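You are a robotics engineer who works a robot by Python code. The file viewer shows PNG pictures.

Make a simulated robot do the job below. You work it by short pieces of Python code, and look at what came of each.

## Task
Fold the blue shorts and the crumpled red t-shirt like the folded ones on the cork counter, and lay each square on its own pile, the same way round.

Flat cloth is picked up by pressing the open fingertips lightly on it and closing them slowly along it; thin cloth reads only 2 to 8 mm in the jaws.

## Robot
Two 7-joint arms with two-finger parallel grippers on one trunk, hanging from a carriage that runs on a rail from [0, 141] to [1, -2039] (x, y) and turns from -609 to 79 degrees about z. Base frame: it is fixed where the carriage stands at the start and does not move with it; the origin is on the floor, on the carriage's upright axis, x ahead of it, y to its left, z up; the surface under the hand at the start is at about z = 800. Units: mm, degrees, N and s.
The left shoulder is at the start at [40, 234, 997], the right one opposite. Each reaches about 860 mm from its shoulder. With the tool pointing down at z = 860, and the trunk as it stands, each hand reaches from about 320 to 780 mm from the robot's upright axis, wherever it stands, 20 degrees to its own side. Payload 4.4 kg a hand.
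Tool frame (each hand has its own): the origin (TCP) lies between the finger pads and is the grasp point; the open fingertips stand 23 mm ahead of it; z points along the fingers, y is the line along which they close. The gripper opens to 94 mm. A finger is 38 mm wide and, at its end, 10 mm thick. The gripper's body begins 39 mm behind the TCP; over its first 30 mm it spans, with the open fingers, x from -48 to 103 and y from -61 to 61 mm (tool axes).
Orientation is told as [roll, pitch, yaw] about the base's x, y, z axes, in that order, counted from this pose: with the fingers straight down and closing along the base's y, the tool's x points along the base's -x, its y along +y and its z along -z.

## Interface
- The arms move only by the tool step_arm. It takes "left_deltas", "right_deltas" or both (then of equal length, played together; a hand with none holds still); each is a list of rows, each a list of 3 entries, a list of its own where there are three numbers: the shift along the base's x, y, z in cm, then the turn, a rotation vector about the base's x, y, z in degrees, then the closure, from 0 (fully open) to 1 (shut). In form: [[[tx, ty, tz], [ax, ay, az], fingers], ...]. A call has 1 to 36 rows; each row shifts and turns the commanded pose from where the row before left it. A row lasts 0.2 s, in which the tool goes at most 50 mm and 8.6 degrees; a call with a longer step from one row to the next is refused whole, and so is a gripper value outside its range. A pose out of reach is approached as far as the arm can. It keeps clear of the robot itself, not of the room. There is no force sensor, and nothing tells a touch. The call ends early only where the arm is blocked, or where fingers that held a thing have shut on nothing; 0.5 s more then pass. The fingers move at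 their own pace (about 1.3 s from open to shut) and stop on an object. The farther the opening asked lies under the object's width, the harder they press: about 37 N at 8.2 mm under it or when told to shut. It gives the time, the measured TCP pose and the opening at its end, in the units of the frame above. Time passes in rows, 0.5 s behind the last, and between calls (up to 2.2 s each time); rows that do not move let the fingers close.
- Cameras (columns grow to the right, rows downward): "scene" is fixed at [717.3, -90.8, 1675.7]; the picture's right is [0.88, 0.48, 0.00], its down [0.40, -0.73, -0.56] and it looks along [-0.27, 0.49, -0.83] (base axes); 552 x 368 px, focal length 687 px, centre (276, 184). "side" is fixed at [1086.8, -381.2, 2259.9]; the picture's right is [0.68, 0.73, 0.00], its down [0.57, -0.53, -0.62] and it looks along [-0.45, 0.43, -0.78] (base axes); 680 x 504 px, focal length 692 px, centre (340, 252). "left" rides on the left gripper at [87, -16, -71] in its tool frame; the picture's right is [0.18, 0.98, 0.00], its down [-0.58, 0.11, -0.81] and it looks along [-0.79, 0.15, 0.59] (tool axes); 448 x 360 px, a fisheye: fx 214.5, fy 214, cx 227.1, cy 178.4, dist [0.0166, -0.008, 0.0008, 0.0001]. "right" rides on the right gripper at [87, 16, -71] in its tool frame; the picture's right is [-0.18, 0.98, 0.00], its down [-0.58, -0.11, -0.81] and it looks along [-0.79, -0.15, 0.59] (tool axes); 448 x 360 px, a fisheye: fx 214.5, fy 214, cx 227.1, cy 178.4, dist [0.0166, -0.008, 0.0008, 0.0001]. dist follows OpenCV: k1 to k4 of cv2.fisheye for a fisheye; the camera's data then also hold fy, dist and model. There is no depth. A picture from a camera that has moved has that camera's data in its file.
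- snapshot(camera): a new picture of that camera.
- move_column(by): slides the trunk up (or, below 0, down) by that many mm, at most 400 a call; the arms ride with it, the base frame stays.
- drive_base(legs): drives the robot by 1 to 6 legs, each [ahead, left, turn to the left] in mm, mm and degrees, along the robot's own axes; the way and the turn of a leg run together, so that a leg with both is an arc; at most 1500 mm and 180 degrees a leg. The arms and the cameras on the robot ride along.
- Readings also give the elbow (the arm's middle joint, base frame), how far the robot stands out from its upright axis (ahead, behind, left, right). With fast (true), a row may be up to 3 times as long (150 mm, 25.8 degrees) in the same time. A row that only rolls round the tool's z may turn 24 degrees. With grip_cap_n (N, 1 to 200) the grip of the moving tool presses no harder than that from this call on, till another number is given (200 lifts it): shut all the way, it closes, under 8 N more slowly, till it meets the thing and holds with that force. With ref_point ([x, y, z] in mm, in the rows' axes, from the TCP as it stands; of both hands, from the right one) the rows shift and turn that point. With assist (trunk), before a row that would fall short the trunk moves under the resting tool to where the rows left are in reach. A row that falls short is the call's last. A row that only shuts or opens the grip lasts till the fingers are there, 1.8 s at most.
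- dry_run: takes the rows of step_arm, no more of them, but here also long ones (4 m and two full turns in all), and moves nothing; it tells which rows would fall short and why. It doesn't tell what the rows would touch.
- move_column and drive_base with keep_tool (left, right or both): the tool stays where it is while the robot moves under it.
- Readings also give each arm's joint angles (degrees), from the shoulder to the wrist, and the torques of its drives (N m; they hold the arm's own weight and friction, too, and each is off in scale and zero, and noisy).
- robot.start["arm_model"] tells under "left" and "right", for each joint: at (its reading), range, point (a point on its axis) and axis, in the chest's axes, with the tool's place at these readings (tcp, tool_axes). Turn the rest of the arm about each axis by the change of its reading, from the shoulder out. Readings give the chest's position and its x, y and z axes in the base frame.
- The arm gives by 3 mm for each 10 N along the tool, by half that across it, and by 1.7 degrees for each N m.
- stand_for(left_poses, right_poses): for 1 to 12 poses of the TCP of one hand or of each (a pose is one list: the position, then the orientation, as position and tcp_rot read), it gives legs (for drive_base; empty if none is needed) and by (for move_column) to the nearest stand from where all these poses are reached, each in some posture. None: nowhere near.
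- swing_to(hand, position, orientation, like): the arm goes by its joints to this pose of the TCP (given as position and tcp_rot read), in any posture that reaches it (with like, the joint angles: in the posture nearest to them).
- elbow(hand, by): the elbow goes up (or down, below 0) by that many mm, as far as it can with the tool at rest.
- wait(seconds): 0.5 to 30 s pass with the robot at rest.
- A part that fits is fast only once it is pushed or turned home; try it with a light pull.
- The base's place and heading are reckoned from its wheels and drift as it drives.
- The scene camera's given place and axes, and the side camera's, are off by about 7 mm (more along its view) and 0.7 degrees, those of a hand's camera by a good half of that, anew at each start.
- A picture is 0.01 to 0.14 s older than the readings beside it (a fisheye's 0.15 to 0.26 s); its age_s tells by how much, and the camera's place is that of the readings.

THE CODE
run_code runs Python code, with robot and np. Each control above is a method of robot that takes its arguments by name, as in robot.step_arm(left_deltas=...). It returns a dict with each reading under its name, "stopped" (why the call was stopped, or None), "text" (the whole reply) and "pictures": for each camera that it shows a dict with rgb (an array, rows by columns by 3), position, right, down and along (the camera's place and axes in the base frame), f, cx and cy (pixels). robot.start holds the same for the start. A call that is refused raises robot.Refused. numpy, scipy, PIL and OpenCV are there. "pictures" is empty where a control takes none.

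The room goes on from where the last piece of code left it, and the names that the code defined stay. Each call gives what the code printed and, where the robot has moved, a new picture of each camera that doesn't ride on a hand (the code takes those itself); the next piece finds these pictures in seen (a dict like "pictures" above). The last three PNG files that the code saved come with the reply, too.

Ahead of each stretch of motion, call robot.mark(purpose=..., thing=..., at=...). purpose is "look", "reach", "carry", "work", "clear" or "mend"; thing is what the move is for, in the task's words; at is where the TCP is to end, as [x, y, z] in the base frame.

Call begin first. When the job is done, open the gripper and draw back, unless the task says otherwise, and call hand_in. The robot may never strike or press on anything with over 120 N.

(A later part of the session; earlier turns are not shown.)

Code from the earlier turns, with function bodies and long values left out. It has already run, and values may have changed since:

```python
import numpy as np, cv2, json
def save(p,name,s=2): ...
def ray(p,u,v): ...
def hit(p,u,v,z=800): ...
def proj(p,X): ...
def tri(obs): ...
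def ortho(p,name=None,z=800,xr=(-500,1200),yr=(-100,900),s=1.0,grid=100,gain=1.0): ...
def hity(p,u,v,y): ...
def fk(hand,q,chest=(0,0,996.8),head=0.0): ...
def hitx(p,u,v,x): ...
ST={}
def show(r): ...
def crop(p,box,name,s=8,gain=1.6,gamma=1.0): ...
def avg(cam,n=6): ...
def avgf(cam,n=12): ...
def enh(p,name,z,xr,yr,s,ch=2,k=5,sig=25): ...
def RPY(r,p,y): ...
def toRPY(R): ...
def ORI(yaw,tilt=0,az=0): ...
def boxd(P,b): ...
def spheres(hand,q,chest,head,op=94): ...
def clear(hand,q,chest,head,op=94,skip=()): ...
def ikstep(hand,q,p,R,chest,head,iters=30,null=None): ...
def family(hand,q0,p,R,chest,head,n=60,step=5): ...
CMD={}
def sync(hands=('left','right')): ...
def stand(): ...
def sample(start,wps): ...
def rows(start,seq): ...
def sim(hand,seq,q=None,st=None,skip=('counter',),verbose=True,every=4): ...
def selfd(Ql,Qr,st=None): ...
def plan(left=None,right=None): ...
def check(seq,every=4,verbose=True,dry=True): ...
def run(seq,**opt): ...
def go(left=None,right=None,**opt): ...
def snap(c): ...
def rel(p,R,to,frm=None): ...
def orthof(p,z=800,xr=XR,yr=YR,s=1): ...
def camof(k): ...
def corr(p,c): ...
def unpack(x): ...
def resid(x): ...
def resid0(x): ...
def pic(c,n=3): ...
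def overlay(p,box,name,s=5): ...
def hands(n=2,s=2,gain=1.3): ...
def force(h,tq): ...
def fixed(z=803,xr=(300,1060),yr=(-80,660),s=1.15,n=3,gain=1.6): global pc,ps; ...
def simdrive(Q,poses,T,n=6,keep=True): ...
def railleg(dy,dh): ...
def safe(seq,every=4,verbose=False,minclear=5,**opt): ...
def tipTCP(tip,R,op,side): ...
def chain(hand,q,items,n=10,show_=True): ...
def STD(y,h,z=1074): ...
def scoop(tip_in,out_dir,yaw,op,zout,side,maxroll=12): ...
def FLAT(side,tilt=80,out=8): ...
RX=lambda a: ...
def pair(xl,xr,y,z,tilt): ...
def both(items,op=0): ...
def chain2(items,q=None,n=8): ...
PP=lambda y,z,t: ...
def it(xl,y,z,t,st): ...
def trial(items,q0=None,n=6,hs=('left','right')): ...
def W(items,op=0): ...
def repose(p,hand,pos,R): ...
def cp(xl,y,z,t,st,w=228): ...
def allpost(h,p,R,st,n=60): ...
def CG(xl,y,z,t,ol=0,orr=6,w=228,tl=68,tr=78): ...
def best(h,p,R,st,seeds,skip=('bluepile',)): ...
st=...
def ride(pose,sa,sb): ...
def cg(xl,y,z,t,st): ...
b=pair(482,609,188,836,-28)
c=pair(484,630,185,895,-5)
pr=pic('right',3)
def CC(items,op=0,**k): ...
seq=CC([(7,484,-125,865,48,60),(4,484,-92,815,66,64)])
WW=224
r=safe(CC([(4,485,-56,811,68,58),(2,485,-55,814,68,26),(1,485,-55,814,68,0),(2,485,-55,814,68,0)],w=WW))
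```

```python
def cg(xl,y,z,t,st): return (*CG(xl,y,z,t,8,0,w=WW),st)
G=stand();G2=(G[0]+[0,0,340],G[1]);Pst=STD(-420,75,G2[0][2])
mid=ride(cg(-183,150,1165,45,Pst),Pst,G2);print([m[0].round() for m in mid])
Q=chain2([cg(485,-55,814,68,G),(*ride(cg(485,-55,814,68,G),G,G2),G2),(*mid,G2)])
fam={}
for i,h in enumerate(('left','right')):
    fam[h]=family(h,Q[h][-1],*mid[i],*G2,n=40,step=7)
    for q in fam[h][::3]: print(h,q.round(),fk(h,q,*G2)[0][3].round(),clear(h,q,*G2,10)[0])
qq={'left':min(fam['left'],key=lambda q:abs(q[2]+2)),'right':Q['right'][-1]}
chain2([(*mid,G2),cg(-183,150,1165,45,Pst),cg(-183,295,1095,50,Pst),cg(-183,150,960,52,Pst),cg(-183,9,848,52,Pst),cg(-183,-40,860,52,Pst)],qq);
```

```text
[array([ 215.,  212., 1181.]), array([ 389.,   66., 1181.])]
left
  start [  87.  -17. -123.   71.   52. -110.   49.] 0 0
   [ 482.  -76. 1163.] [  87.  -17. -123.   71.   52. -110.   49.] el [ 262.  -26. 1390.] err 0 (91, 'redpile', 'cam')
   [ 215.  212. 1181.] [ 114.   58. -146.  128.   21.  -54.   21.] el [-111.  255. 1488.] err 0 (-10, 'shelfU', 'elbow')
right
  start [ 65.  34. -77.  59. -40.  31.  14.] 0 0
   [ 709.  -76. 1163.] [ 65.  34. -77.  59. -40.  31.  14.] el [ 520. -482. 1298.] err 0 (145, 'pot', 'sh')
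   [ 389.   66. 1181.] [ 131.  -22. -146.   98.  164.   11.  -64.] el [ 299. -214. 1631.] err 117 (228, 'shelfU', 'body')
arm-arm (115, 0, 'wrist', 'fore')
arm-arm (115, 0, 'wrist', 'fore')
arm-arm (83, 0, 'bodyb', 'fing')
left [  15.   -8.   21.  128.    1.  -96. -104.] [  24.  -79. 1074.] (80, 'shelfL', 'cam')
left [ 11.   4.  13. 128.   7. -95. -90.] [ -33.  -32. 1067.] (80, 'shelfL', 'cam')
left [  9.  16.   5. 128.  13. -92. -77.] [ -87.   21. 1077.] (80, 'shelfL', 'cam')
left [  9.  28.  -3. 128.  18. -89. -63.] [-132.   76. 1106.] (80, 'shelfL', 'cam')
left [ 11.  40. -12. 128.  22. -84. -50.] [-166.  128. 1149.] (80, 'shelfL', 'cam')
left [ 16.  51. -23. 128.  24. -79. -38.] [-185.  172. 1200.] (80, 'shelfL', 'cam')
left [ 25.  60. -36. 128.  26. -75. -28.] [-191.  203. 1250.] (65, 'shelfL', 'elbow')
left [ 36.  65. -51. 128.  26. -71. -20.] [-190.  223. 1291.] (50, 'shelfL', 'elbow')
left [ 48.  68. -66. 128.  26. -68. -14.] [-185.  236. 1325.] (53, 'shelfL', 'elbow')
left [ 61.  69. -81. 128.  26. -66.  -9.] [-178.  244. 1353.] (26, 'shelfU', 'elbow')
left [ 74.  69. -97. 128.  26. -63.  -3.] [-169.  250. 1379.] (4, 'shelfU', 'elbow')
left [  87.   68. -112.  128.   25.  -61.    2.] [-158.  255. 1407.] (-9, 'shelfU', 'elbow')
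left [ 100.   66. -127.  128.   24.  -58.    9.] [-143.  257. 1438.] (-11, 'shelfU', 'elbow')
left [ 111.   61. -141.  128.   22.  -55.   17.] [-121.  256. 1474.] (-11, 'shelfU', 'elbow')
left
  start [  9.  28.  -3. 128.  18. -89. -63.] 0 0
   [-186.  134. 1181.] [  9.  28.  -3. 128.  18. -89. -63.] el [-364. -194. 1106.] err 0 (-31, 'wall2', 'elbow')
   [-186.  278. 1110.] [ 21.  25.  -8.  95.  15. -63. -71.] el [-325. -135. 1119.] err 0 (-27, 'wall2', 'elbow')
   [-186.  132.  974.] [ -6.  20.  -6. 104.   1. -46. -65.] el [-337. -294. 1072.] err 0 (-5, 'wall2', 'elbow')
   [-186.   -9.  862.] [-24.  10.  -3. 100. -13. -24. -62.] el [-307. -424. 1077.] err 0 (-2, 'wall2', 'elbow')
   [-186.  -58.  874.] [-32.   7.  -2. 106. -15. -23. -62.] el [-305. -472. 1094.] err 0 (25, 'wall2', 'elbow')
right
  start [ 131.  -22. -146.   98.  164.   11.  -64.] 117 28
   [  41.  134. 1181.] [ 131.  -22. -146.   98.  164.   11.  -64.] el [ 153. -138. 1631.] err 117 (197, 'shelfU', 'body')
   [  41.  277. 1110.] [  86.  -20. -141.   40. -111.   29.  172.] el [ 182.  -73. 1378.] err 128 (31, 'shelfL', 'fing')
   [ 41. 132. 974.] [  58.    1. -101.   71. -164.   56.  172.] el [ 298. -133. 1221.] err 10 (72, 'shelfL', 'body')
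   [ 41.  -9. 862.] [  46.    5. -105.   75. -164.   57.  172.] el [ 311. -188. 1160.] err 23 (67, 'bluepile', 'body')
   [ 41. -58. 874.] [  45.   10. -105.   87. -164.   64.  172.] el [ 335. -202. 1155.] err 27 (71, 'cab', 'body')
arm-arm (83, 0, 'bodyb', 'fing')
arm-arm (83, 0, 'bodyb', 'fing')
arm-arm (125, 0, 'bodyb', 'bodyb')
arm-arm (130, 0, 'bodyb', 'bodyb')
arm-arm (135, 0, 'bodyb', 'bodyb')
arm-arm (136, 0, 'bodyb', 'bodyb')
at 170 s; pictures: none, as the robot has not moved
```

```python
G2=(G[0]+[0,0,345],G[1]);Pst=STD(-420,75,G2[0][2])
mid=ride(cg(-20,170,1162,74,Pst),Pst,G2);print([m[0].round() for m in mid])
Q=chain2([cg(485,-55,814,68,G),(*ride(cg(485,-55,814,68,G),G,G2),G2),(*mid,G2)],n=14)
fam={}
for i,h in enumerate(('left','right')):
    fam[h]=family(h,Q[h][-1],*mid[i],*G2,n=40,step=7)
    for q in fam[h][::3]: print(h,q.round(),fk(h,q,*G2)[0][3].round(),clear(h,q,*G2,10)[0])
for q3 in (-15,0):
  qq={'left':min(fam['left'],key=lambda q:abs(q[2]-q3)),'right':Q['right'][-1]}
  chain2([(*mid,G2),cg(-20,170,1162,74,Pst),cg(-183,290,1110,62,Pst),cg(-183,150,960,55,Pst),cg(-183,9,848,52,Pst),cg(-183,-40,860,52,Pst)],qq);
```

```text
[array([ 349.,  118., 1168.]), array([ 522.,  -28., 1168.])]
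left
  start [  87.  -17. -123.   71.   52. -110.   49.] 0 0
   [ 482.  -76. 1168.] [  87.  -17. -123.   71.   52. -110.   49.] el [ 262.  -26. 1395.] err 0 (85, 'redpile', 'cam')
   [ 349.  118. 1168.] [  99.   23. -143.  117.    3.  -89.   49.] el [ 114.  191. 1460.] err 0 (44, 'shelfU', 'elbow')
right
  start [ 65.  34. -77.  59. -40.  31.  14.] 0 0
   [ 709.  -76. 1168.] [ 65.  34. -77.  59. -40.  31.  14.] el [ 520. -482. 1303.] err 0 (135, 'pot', 'sh')
   [ 522.  -28. 1168.] [  86.   23. -122.  103.   -9.  -64.   28.] el [ 527. -401. 1391.] err 0 (284, 'redpile', 'body')
arm-arm (115, 0, 'wrist', 'fore')
arm-arm (115, 0, 'wrist', 'fore')
arm-arm (128, 0, 'bodyb', 'bodyb')
left [  3. -21.   1. 117. -18. -45. -96.] [  18. -195. 1084.] (156, 'cab', 'elbow')
left [  4. -10.  -7. 117. -23. -49. -81.] [ -14. -142. 1067.] (154, 'cab', 'elbow')
left [  6.   0. -15. 117. -26. -54. -66.] [ -41.  -81. 1062.] (163, 'cab', 'elbow')
left [ 10.  11. -24. 117. -27. -60. -53.] [ -60.  -14. 1072.] (183, 'shelfL', 'cam')
left [ 16.  21. -34. 117. -27. -66. -40.] [ -69.   51. 1096.] (183, 'shelfL', 'cam')
left [ 23.  30. -46. 117. -25. -71. -28.] [ -69.  107. 1131.] (155, 'shelfL', 'elbow')
left [ 33.  36. -59. 117. -23. -76. -17.] [ -59.  153. 1172.] (111, 'shelfL', 'elbow')
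left [ 44.  40. -72. 117. -20. -80.  -7.] [ -44.  186. 1216.] (81, 'shelfL', 'elbow')
left [ 55.  41. -86. 117. -17. -83.   3.] [ -24.  209. 1260.] (62, 'shelfL', 'elbow')
left [  66.   41. -101.  117.  -13.  -85.   12.] [   0.  223. 1305.] (58, 'shelfL', 'elbow')
left [  78.   38. -114.  117.   -9.  -87.   22.] [  29.  227. 1352.] (45, 'shelfU', 'elbow')
left [  88.   33. -127.  117.   -4.  -89.   33.] [  62.  221. 1399.] (34, 'shelfU', 'elbow')
left [  96.   26. -140.  117.    1.  -89.   45.] [ 100.  201. 1446.] (36, 'shelfU', 'elbow')
right [  12.  -20.   -6.  103.   -0.  -45. -108.] [ 181. -335. 1095.] (210, 'cab', 'elbow')
right [ 14. -10. -14. 103.  -4. -45. -92.] [ 224. -373. 1083.] (217, 'cab', 'elbow')
right [ 17.  -0. -23. 103.  -8. -46. -76.] [ 273. -408. 1083.] (243, 'cab', 'elbow')
right [ 22.   8. -33. 103. -10. -48. -61.] [ 324. -437. 1096.] (280, 'pot', 'elbow')
right [ 29.  16. -44. 103. -12. -50. -46.] [ 374. -458. 1121.] (284, 'redpile', 'body')
right [ 36.  22. -56. 103. -13. -53. -33.] [ 420. -469. 1156.] (284, 'redpile', 'body')
right [ 46.  27. -68. 103. -14. -55. -20.] [ 459. -472. 1197.] (284, 'redpile', 'body')
right [ 56.  29. -82. 103. -13. -58.  -8.] [ 490. -466. 1243.] (284, 'redpile', 'body')
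right [ 66.  30. -95. 103. -13. -60.   4.] [ 512. -452. 1291.] (284, 'redpile', 'body')
right [  76.   28. -109.  103.  -11.  -62.   16.] [ 525. -430. 1340.] (284, 'redpile', 'body')
right [  86.   23. -122.  103.   -9.  -64.   28.] [ 527. -401. 1391.] (284, 'redpile', 'body')
right [  95.   17. -135.  103.   -7.  -66.   41.] [ 517. -364. 1439.] (269, 'scenecam', 'elbow')
left
  start [  6.   0. -15. 117. -26. -54. -66.] 0 0
   [ -23.  148. 1168.] [  6.   0. -15. 117. -26. -54. -66.] el [-193. -255. 1062.] err 0 (90, 'green', 'elbow')
   [-186.  270. 1121.] [ 16.  22.  -4.  98.   8. -51. -72.] el [-315. -166. 1104.] err 0 (18, 'wall2', 'elbow')
   [-186.  131.  973.] [ -7.  16.  -3. 103.   0. -41. -69.] el [-318. -307. 1070.] err 0 (12, 'wall2', 'elbow')
   [-186.   -9.  862.] [-24.   8.  -1.  99. -10. -23. -67.] el [-295. -427. 1080.] err 0 (15, 'wall2', 'elbow')
   [-186.  -58.  874.] [-32.   5.  -1. 105. -12. -22. -67.] el [-293. -474. 1097.] err 0 (27, 'cab', 'body')
right
  start [  86.   23. -122.  103.   -9.  -64.   28.] 0 0
   [ 204.  148. 1168.] [  86.   23. -122.  103.   -9.  -64.   28.] el [ 448. -134. 1391.] err 0 (172, 'shelfL', 'fing')
   [  41.  270. 1121.] [  80.   -9. -119.   57.   19.  -45.   14.] el [ 248.  -75. 1350.] err 0 (54, 'shelfL', 'fing')
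   [ 41. 131. 973.] [  67.   -4. -125.   72.    6.  -57.   25.] el [ 275. -105. 1269.] err 0 (78, 'shelfL', 'fing')
   [ 41.  -9. 862.] [  53.   -2. -132.   75.   -6.  -67.   35.] el [ 276. -158. 1189.] err 0 (55, 'cab', 'wrist')
   [ 41. -58. 874.] [  52.    0. -133.   85.   -8.  -75.   35.] el [ 290. -163. 1185.] err 0 (26, 'cab', 'body')
arm-arm (128, 0, 'bodyb', 'bodyb')
arm-arm (128, 0, 'bodyb', 'bodyb')
arm-arm (128, 0, 'bodyb', 'bodyb')
arm-arm (128, 0, 'bodyb', 'bodyb')
arm-arm (128, 0, 'bodyb', 'bodyb')
arm-arm (128, 0, 'bodyb', 'bodyb')
left
  start [  3. -21.   1. 117. -18. -45. -96.] 0 0
   [ -23.  148. 1168.] [  3. -20.   0. 117. -18. -45. -95.] el [ -78. -304. 1082.] err 0 (125, 'wall2', 'sh')
   [-186.  270. 1121.] [ 17.   3.  14.  98.   8. -54. -98.] el [-208. -179. 1084.] err 0 (54, 'shelfL', 'fing')
   [-186.  131.  973.] [  -5.   -2.   14.  103.    9.  -43. -100.] el [-213. -327. 1056.] err 0 (75, 'green', 'elbow')
   [-186.   -9.  862.] [ -23.   -4.   11.   99.   12.  -24. -102.] el [-224. -441. 1076.] err 0 (43, 'green', 'wrist')
   [-186.  -58.  874.] [ -31.   -6.   10.  105.   12.  -22. -103.] el [-225. -487. 1095.] err 0 (22, 'green', 'wrist')
right
  start [  86.   23. -122.  103.   -9.  -64.   28.] 0 0
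   [ 204.  148. 1168.] [  86.   23. -122.  103.   -9.  -64.   28.] el [ 448. -134. 1391.] err 0 (172, 'shelfL', 'fing')
   [  41.  270. 1121.] [  80.   -9. -119.   57.   19.  -45.   14.] el [ 248.  -75. 1350.] err 0 (54, 'shelfL', 'fing')
   [ 41. 131. 973.] [  67.   -4. -125.   72.    6.  -57.   25.] el [ 275. -105. 1269.] err 0 (78, 'shelfL', 'fing')
   [ 41.  -9. 862.] [  53.   -2. -132.   75.   -6.  -67.   35.] el [ 276. -158. 1189.] err 0 (55, 'cab', 'wrist')
   [ 41. -58. 874.] [  52.    0. -133.   85.   -8.  -75.   35.] el [ 290. -163. 1185.] err 0 (26, 'cab', 'body')
arm-arm (127, 0, 'wrist', 'wrist')
arm-arm (127, 0, 'wrist', 'wrist')
arm-arm (128, 0, 'bodyb', 'bodyb')
arm-arm (128, 0, 'bodyb', 'bodyb')
arm-arm (125, 0, 'wrist', 'wrist')
arm-arm (125, 0, 'wrist', 'wrist')
at 170 s; pictures: none, as the robot has not moved
```

```python
robot.mark(purpose='carry',thing='blue shorts',at=[-72,-9,862])
r=show(robot.move_column(by=345));sync()
if not r['stopped']:
    r=show(robot.drive_base(legs=[railleg(-90,0)]));sync()
G2=stand();Pst=STD(G2[0][1],75,G2[0][2])
cur=((CMD['left'][0],CMD['left'][1]),(CMD['right'][0],CMD['right'][1]))
mid1=ride(cg(20,150,1162,76,Pst),Pst,G2);mid=ride(cg(-160,205,1162,70,Pst),Pst,G2);print([m[0].round() for m in mid])
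Q=chain2([(*cur,G2),(*mid1,G2),(*mid,G2)],n=14)
fam=family('left',Q['left'][-1],*mid[0],*G2,n=50,step=5);ql=min(fam,key=lambda q:fk('left',q,*G2)[0][3][2])
print(min(clear('left',q,*G2,10)[0] for q in fam))
chain2([(*mid,G2),cg(-160,205,1162,70,Pst),cg(-183,290,1110,62,Pst),cg(-183,150,960,55,Pst),cg(-183,9,848,52,Pst)],{'left':ql,'right':Q['right'][-1]});hands(2);
```

```text
t 174.8 stopped None
left [ 481.9  -76.2 1166.6] [67.9 -0.1 -8.1] open 7.7 q [  87.  -17. -124.   71.   53. -110.   49.] elbow [262.0, -26.0, 1394.9]
right [ 708.9  -76.7 1166.8] [ -67.9    0.2 -179.8] open 9.2 q [ 66.  35. -78.  59. -39.  31.  14.] elbow [520.0, -483.0, 1303.0]
base [-0.7, -330.3, 34.9] chest [0.1, -331.3, 1430.0]
t 176.4 stopped None
left [ 482.2 -165.  1167.3] [67.9 -0.1 -8.1] open 7.7 q [  87.  -17. -124.   71.   53. -110.   49.] elbow [262.0, -115.0, 1396.0]
right [ 709.2 -165.5 1167.8] [ -67.9    0.3 -179.8] open 9.2 q [ 66.  35. -78.  59. -39.  31.  14.] elbow [521.0, -572.0, 1303.0]
base [-0.2, -422.6, 34.8] chest [0.4, -420.3, 1430.0]
[array([ 265.,  146., 1170.]), array([ 438.,   -0., 1170.])]
left
  start [  87.  -17. -124.   71.   53. -110.   49.] 0 0
   [ 367.  -12. 1168.] [  99.   14. -144.  116.    9.  -94.   53.] el [ 160.   63. 1464.] err 0 (169, 'shelfU', 'elbow')
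   [ 265.  146. 1170.] [ 102.   49. -145.  119.  -10.  -70.   40.] el [ -44.  165. 1458.] err 0 (78, 'shelfU', 'elbow')
right
  start [ 66.  35. -78.  59. -39.  31.  14.] 0 0
   [ 540. -159. 1168.] [  82.   32. -118.  107.  -16.  -63.   25.] el [ 536. -545. 1370.] err 0 (330, 'redpile', 'body')
   [ 438.   -0. 1170.] [  81.    5. -113.   89.    3.  -67.   18.] el [ 473. -384. 1359.] err 0 (285, 'redpile', 'body')
arm-arm (116, 0, 'wrist', 'fore')
arm-arm (128, 0, 'bodyb', 'bodyb')
arm-arm (128, 0, 'bodyb', 'bodyb')
(77, 'shelfU', 'elbow')
left
  start [  6.   4.   8. 119.   2. -56. -89.] 0 0
   [-163.  184. 1170.] [  6.   4.   8. 119.   2. -56. -89.] el [-227. -247. 1062.] err 0 (78, 'green', 'elbow')
   [-186.  270. 1121.] [ 16.   9.   9.  98.   8. -54. -90.] el [-241. -177. 1084.] err 0 (54, 'shelfL', 'fing')
   [-186.  131.  973.] [ -6.   4.   9. 103.   7. -42. -90.] el [-246. -324. 1055.] err 0 (70, 'green', 'elbow')
   [-186.   -9.  862.] [-24.  -1.   7.  99.   6. -23. -92.] el [-246. -439. 1075.] err 0 (43, 'green', 'fore')
right
  start [  81.    5. -113.   89.    3.  -67.   18.] 0 0
   [  64.  183. 1170.] [  81.    5. -113.   89.    3.  -67.   18.] el [ 338.  -87. 1359.] err 0 (134, 'shelfL', 'fing')
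   [  41.  270. 1121.] [  77.   -7. -113.   57.   16.  -46.    8.] el [ 255.  -80. 1333.] err 0 (54, 'shelfL', 'fing')
   [ 41. 131. 973.] [  64.   -1. -119.   72.    4.  -58.   20.] el [ 286. -116. 1250.] err 0 (78, 'shelfL', 'fing')
   [ 41.  -9. 862.] [  50.    1. -126.   76.   -9.  -66.   29.] el [ 288. -173. 1173.] err 0 (54, 'cab', 'wrist')
arm-arm (128, 0, 'bodyb', 'bodyb')
arm-arm (128, 0, 'bodyb', 'bodyb')
arm-arm (128, 0, 'bodyb', 'bodyb')
arm-arm (128, 0, 'bodyb', 'bodyb')
arm-arm (127, 0, 'wrist', 'wrist')
at 179 s; pictures: scene, side, hands.png
```

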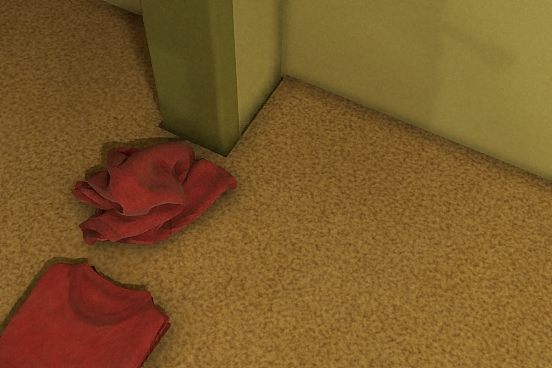

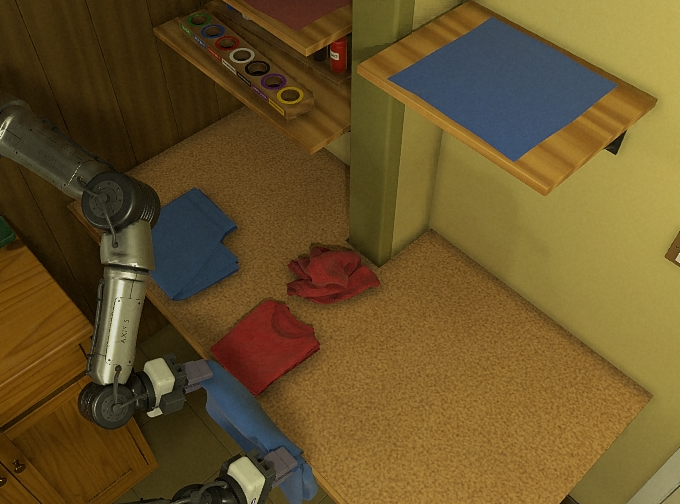

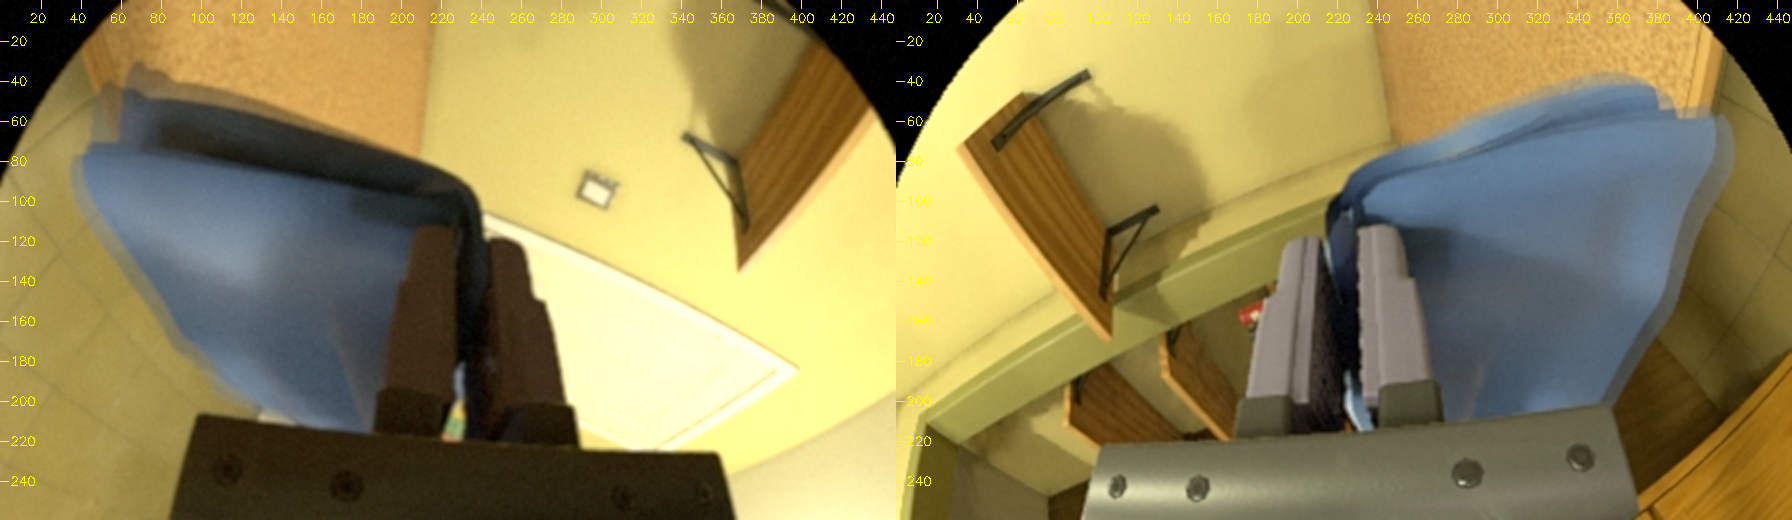

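```python
def keepw(seq,w):
    for a,b in zip(seq['left'],seq['right']):
        ta=a[0]+a[1][:,2]*23;tb=b[0]+b[1][:,2]*23;d=tb-ta;e=d/np.linalg.norm(d)*(w-np.linalg.norm(d))/2
        a[0]=a[0]-e;b[0]=b[0]+e
    return seq
seq=keepw(plan(left=[(9,*mid1[0],0),(6,*mid[0],0)],right=[(9,*mid1[1],0),(6,*mid[1],0)]),WW)
r=safe(seq)
if r and not r['stopped']:
    r=show(robot.elbow(hand='left',by=-400));print(r['text'][-200:]);sync()
    print(clear('left',ST['left_joint angles'],*Pst,10)[:3],fk('left',ST['left_joint angles'],*Pst)[0][3].round())
```

```text
left worst ((78, 'shelfU', 'elbow'), 14)
right worst ((285, 'redpile', 'body'), 14)
arm-arm (128, 14, 'bodyb', 'bodyb')
every row is in reach
t 185.7 stopped None
left [ 264.9  145.5 1169.5] [ 70.2   0.3 -48.1] open 7.5 q [  86.   58. -123.  119.  -11.  -68.   25.] elbow [-96.0, 169.0, 1397.0]
right [ 4.3790e+02 -3.0000e-01  1.1697e+03] [-70.   -0.2 139.9] open 7.3 q [  80.    6. -111.   89.    2.  -67.   16.] elbow [474.0, -388.0, 1350.0]
base [-0.2, -423.1, 34.8] chest [0.4, -420.8, 1428.9]
left off cmd [-0.2 -0.9 -0.4] torq [14.85, 0.67, 7.18, 1.4, -1.05, -0.66, 0.02]
right off cmd [-0.6 -0.3 -0.2] torq [20.7, -0.91, 8.25, -0.24, -0.84, -0.42, -0.01]
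t 189.3 stopped None
left [ 265.3  146.1 1169.7] [ 70.3   0.3 -48.1] open 7.5 q [  6.  26.  -9. 119.  -4. -55. -59.] elbow [-138.0, -37.0, 1096.0]
right [ 4.3840e+02 -4.0000e-01  1.1701e+03] [-70.   -0.2 140. ] open 7.3 q [  80.    6. -111.   89.    2.  -67.   16.] elbow [474.0, -388.0, 1351.0]
base [-0.2, -423.1, 34.8] chest [0.4, -420.7, 1430.0]
ot x, y, heading: [-0.2, -423.1, 34.8]
stands out: [630.0, 90.0, 470.0, 310.0]
chest position: [0.4, -420.7, 1430.0]
chest axes: [[0.8205, 0.5716, -0.0001], [-0.5716, 0.8205, 0.0], [0.0001, 0.0, 1.0]]
[(-18, 'wall2', 'elbow'), (97, 'green', 'elbow'), (138, 'shelfL', 'fing')] [-353. -216. 1096.]
at 190 s; pictures: scene, side
```

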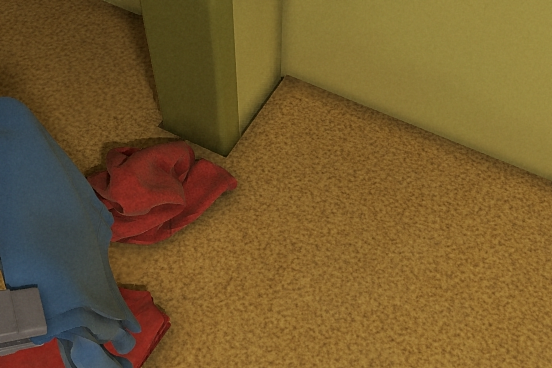

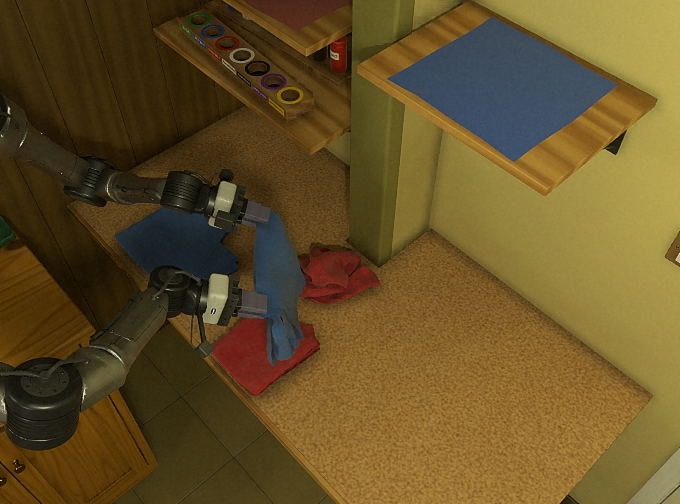

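```python
r=show(robot.elbow(hand='left',by=-60));sync()
print(clear('left',ST['left_joint angles'],*Pst,10)[:3],fk('left',ST['left_joint angles'],*Pst)[0][3].round())
hands(2);pc=pic('scene',3);crop(pc,(0,80,200,368),'c.png',s=3,gain=1.9);
```

```text
t 191.1 stopped None
left [ 265.   146.5 1169.7] [ 70.3   0.3 -48.1] open 7.5 q [  5.  13.   1. 119.  -0. -55. -77.] elbow [-96.0, -102.0, 1069.0]
right [ 4.383e+02 -3.000e-01  1.170e+03] [-70.   -0.2 140. ] open 7.3 q [  80.    6. -111.   89.    2.  -67.   16.] elbow [474.0, -388.0, 1351.0]
base [-0.2, -423.1, 34.8] chest [0.3, -420.7, 1430.0]
[(52, 'wall2', 'elbow'), (78, 'green', 'elbow'), (138, 'shelfL', 'fing')] [-279. -239. 1069.]
at 192 s; pictures: scene, side, hands.png, c.png
```

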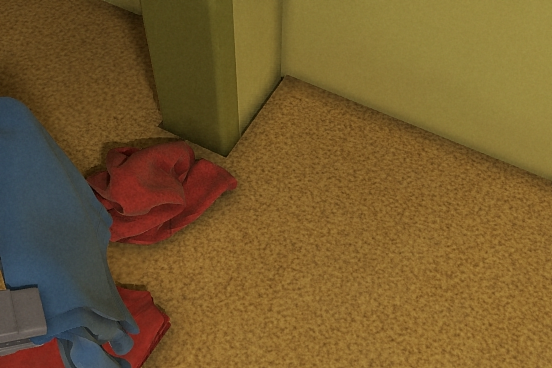

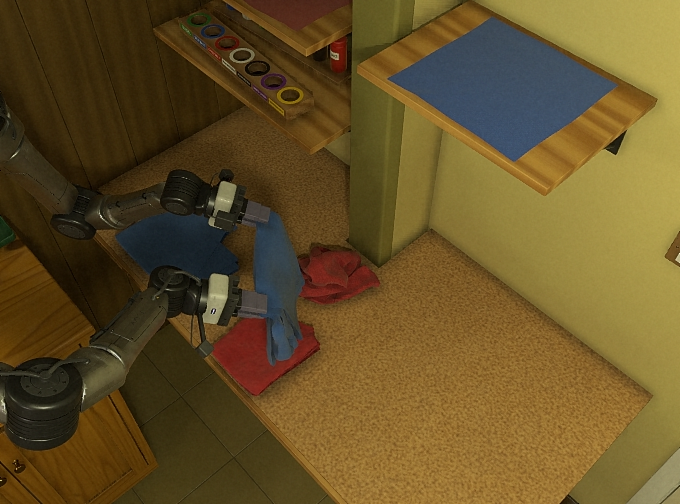

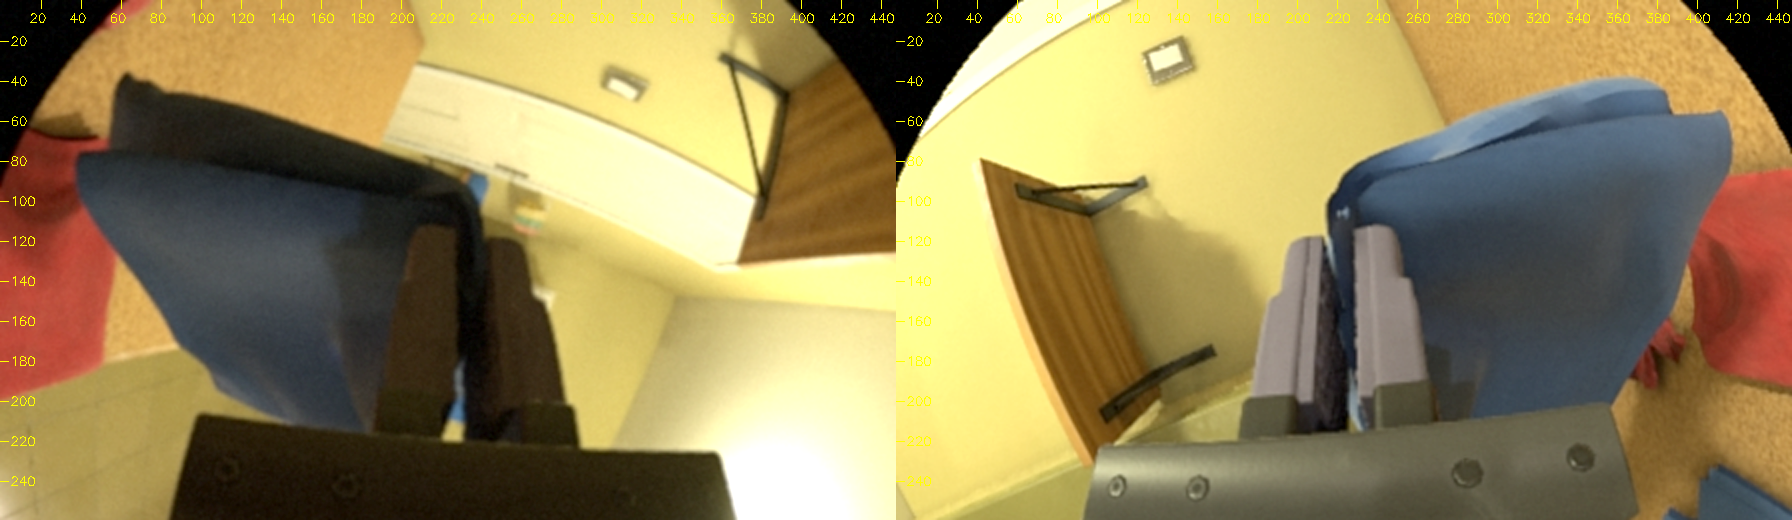

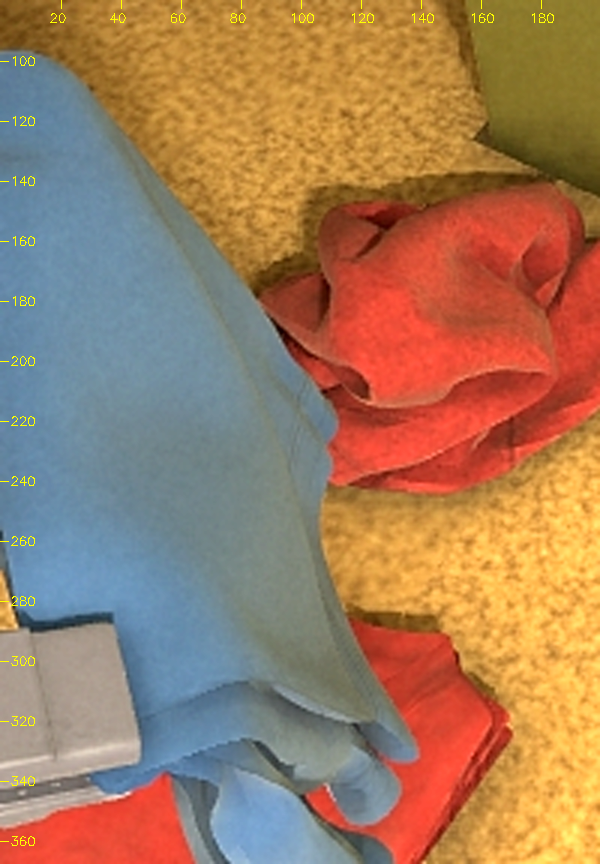

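```python
chain2([(*mid,G2),cg(-160,205,1162,70,Pst),cg(-183,290,1110,62,Pst),cg(-183,150,960,55,Pst),cg(-183,9,848,52,Pst)]);
r=show(robot.drive_base(legs=[[0,0,40]]));sync()
pl,pr=hands(2);ps=pic('side',3)
ortho(pr,'o2.png',827,(-300,200),(-100,350),2,50,1.4);ortho(st['side'] if False else ps,'o1.png',827,(-300,200),(-100,350),2,50,1.9);
```

```text
left
  start [  5.  13.   1. 119.  -0. -55. -77.] 0 0
   [-163.  184. 1170.] [  5.  13.   1. 119.  -0. -55. -77.] el [-279. -238. 1069.] err 0 (52, 'wall2', 'elbow')
   [-186.  270. 1121.] [ 16.  17.   1.  98.   8. -52. -79.] el [-287. -171. 1093.] err 0 (44, 'wall2', 'elbow')
   [-186.  131.  973.] [ -7.  11.   2. 103.   3. -41. -77.] el [-292. -316. 1062.] err 0 (39, 'wall2', 'elbow')
   [-186.   -9.  862.] [-24.   4.   2.  99.  -4. -23. -77.] el [-276. -433. 1077.] err 0 (37, 'green', 'fore')
right
  start [  80.    6. -111.   89.    2.  -67.   16.] 0 0
   [  64.  183. 1170.] [  80.    6. -111.   89.    2.  -67.   16.] el [ 341.  -90. 1351.] err 0 (134, 'shelfL', 'fing')
   [  41.  270. 1121.] [  76.   -7. -111.   57.   15.  -47.    7.] el [ 257.  -81. 1328.] err 0 (54, 'shelfL', 'fing')
   [ 41. 131. 973.] [  63.   -1. -117.   72.    3.  -58.   18.] el [ 288. -119. 1245.] err 0 (78, 'shelfL', 'fing')
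   [ 41.  -9. 862.] [  49.    2. -124.   76.  -10.  -66.   28.] el [ 291. -178. 1168.] err 0 (54, 'cab', 'wrist')
arm-arm (128, 0, 'bodyb', 'bodyb')
arm-arm (128, 0, 'bodyb', 'bodyb')
arm-arm (128, 0, 'bodyb', 'bodyb')
arm-arm (128, 0, 'bodyb', 'bodyb')
arm-arm (128, 0, 'bodyb', 'bodyb')
t 194.2 stopped None
left [-161.3  183.5 1169.3] [70.2  0.4 -8.2] open 7.5 q [  5.  13.   1. 119.  -0. -55. -77.] elbow [-279.0, -238.0, 1069.0]
right [  65.7  182.7 1169.9] [-70.   -0.3 179.9] open 7.1 q [  79.    6. -111.   89.    2.  -67.   16.] elbow [342.0, -91.0, 1350.0]
base [0.3, -421.3, 75.0] chest [0.5, -420.8, 1430.0]
at 195 s; pictures: scene, side, hands.png, o2.png, o1.png
```

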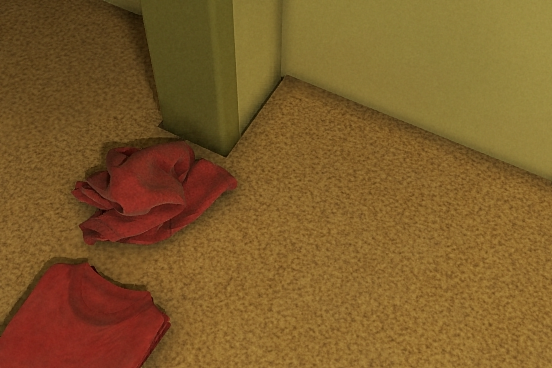

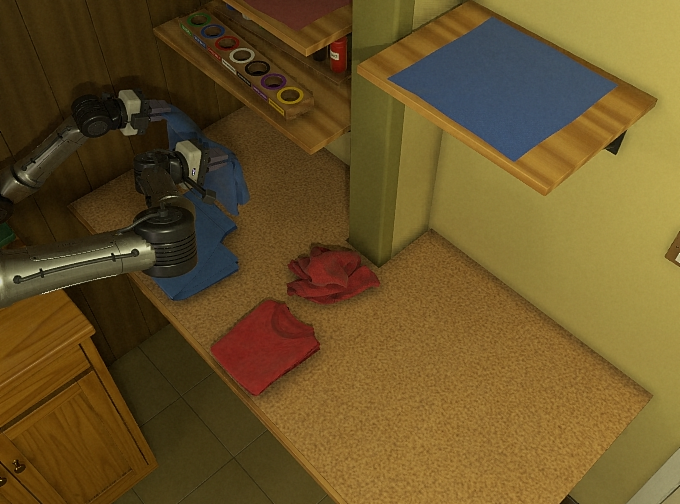

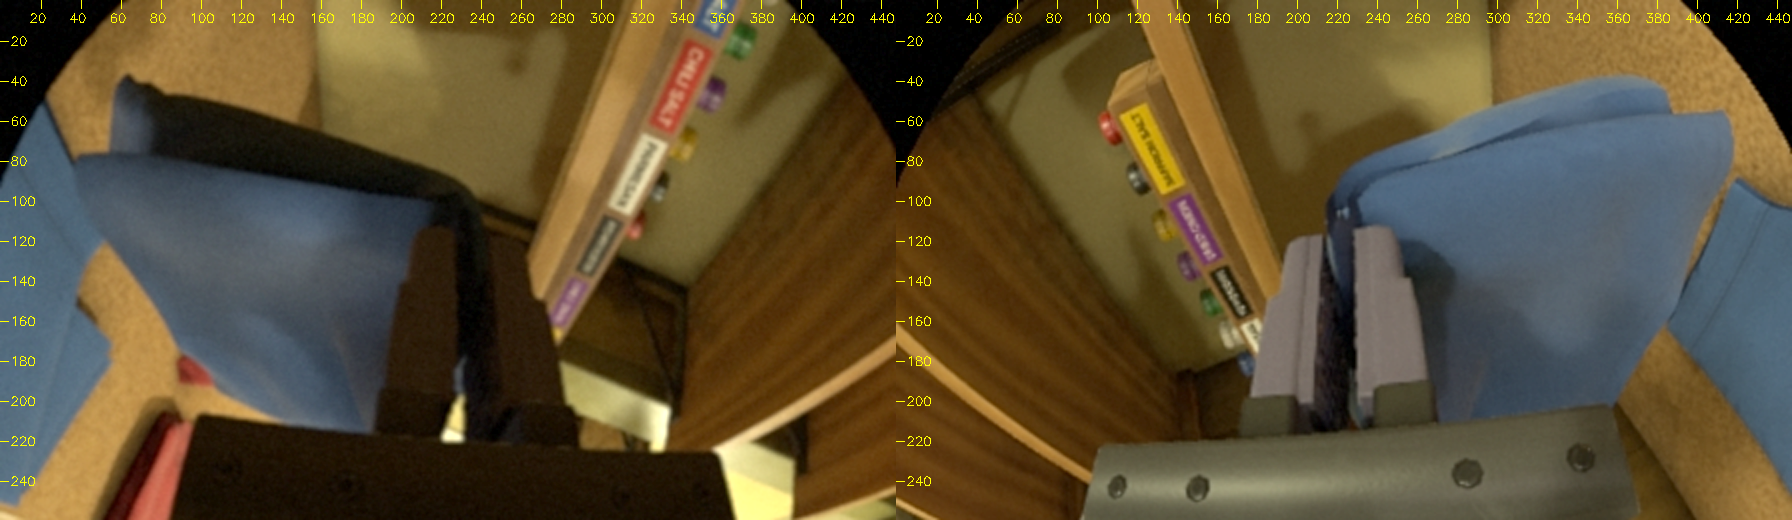

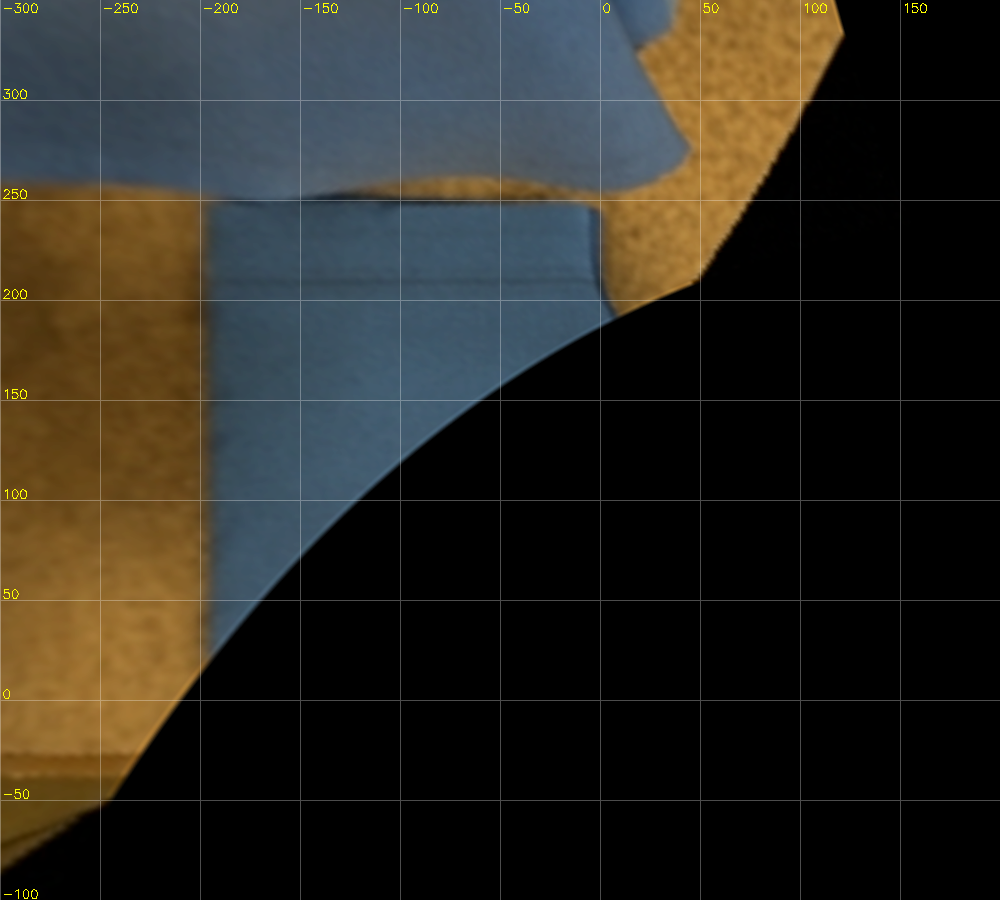

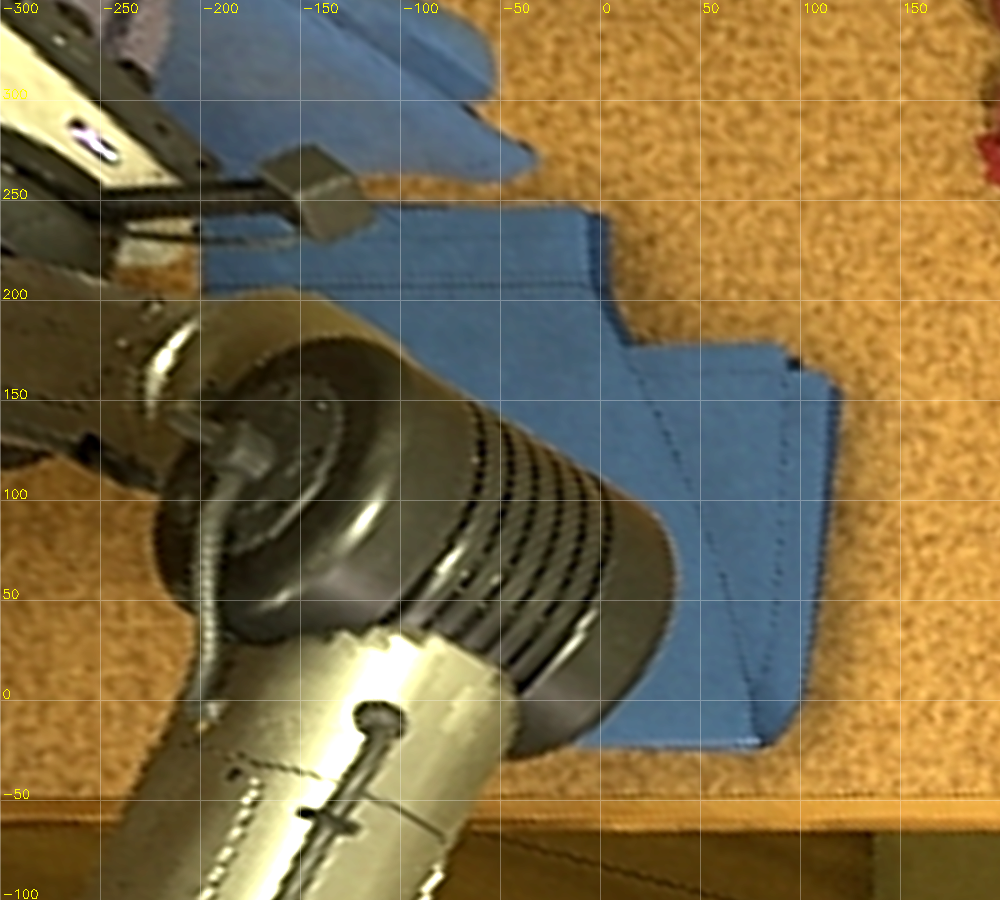

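```python
robot.mark(purpose='carry',thing='blue shorts',at=[-65,-15,862])
seq=CC([(5,-176,280,1100,64),(3,-176,280,1062,62),(4,-176,215,1035,60),(5,-176,115,960,56),(6,-176,22,868,53),(2,-176,6,850,53)],w=WW)
r=safe(seq,skip=('counter','bluepile'))
if r:
    pl,pr=hands(2);ps=pic('side',4);ortho(ps,'o1.png',840,(-300,200),(-100,350),2,50,1.9);crop(ps,(80,160,280,330),'c.png',s=5,gain=1.9);
```

```text
left worst ((42, 'green', 'fore'), 24)
right worst ((52, 'cab', 'wrist'), 24)
arm-arm (128, 24, 'bodyb', 'bodyb')
every row is in reach
t 201.1 stopped None
left [-178.9  -12.   864. ] [53.2 -2.  -7.9] open 7.5 q [-25.   4.   1.  99.  -7. -22. -74.] elbow [-275.0, -436.0, 1078.0]
right [ 48.6 -12.2 863.8] [ -53.1    0.  -180. ] open 7.1 q [  48.    3. -123.   77.  -12.  -67.   28.] elbow [300.0, -183.0, 1167.0]
base [0.3, -421.3, 75.0] chest [0.5, -420.5, 1430.5]
left off cmd [0.1 0.2 0.2] torq [-0.89, 1.99, 0.01, 7.37, -0.07, 0.45, 0.02]
right off cmd [ 0.6  0.2 -0. ] torq [12.51, -3.87, 3.95, 2.37, -0.46, -0.27, 0.01]
at 201 s; pictures: scene, side, hands.png, o1.png, c.png
```

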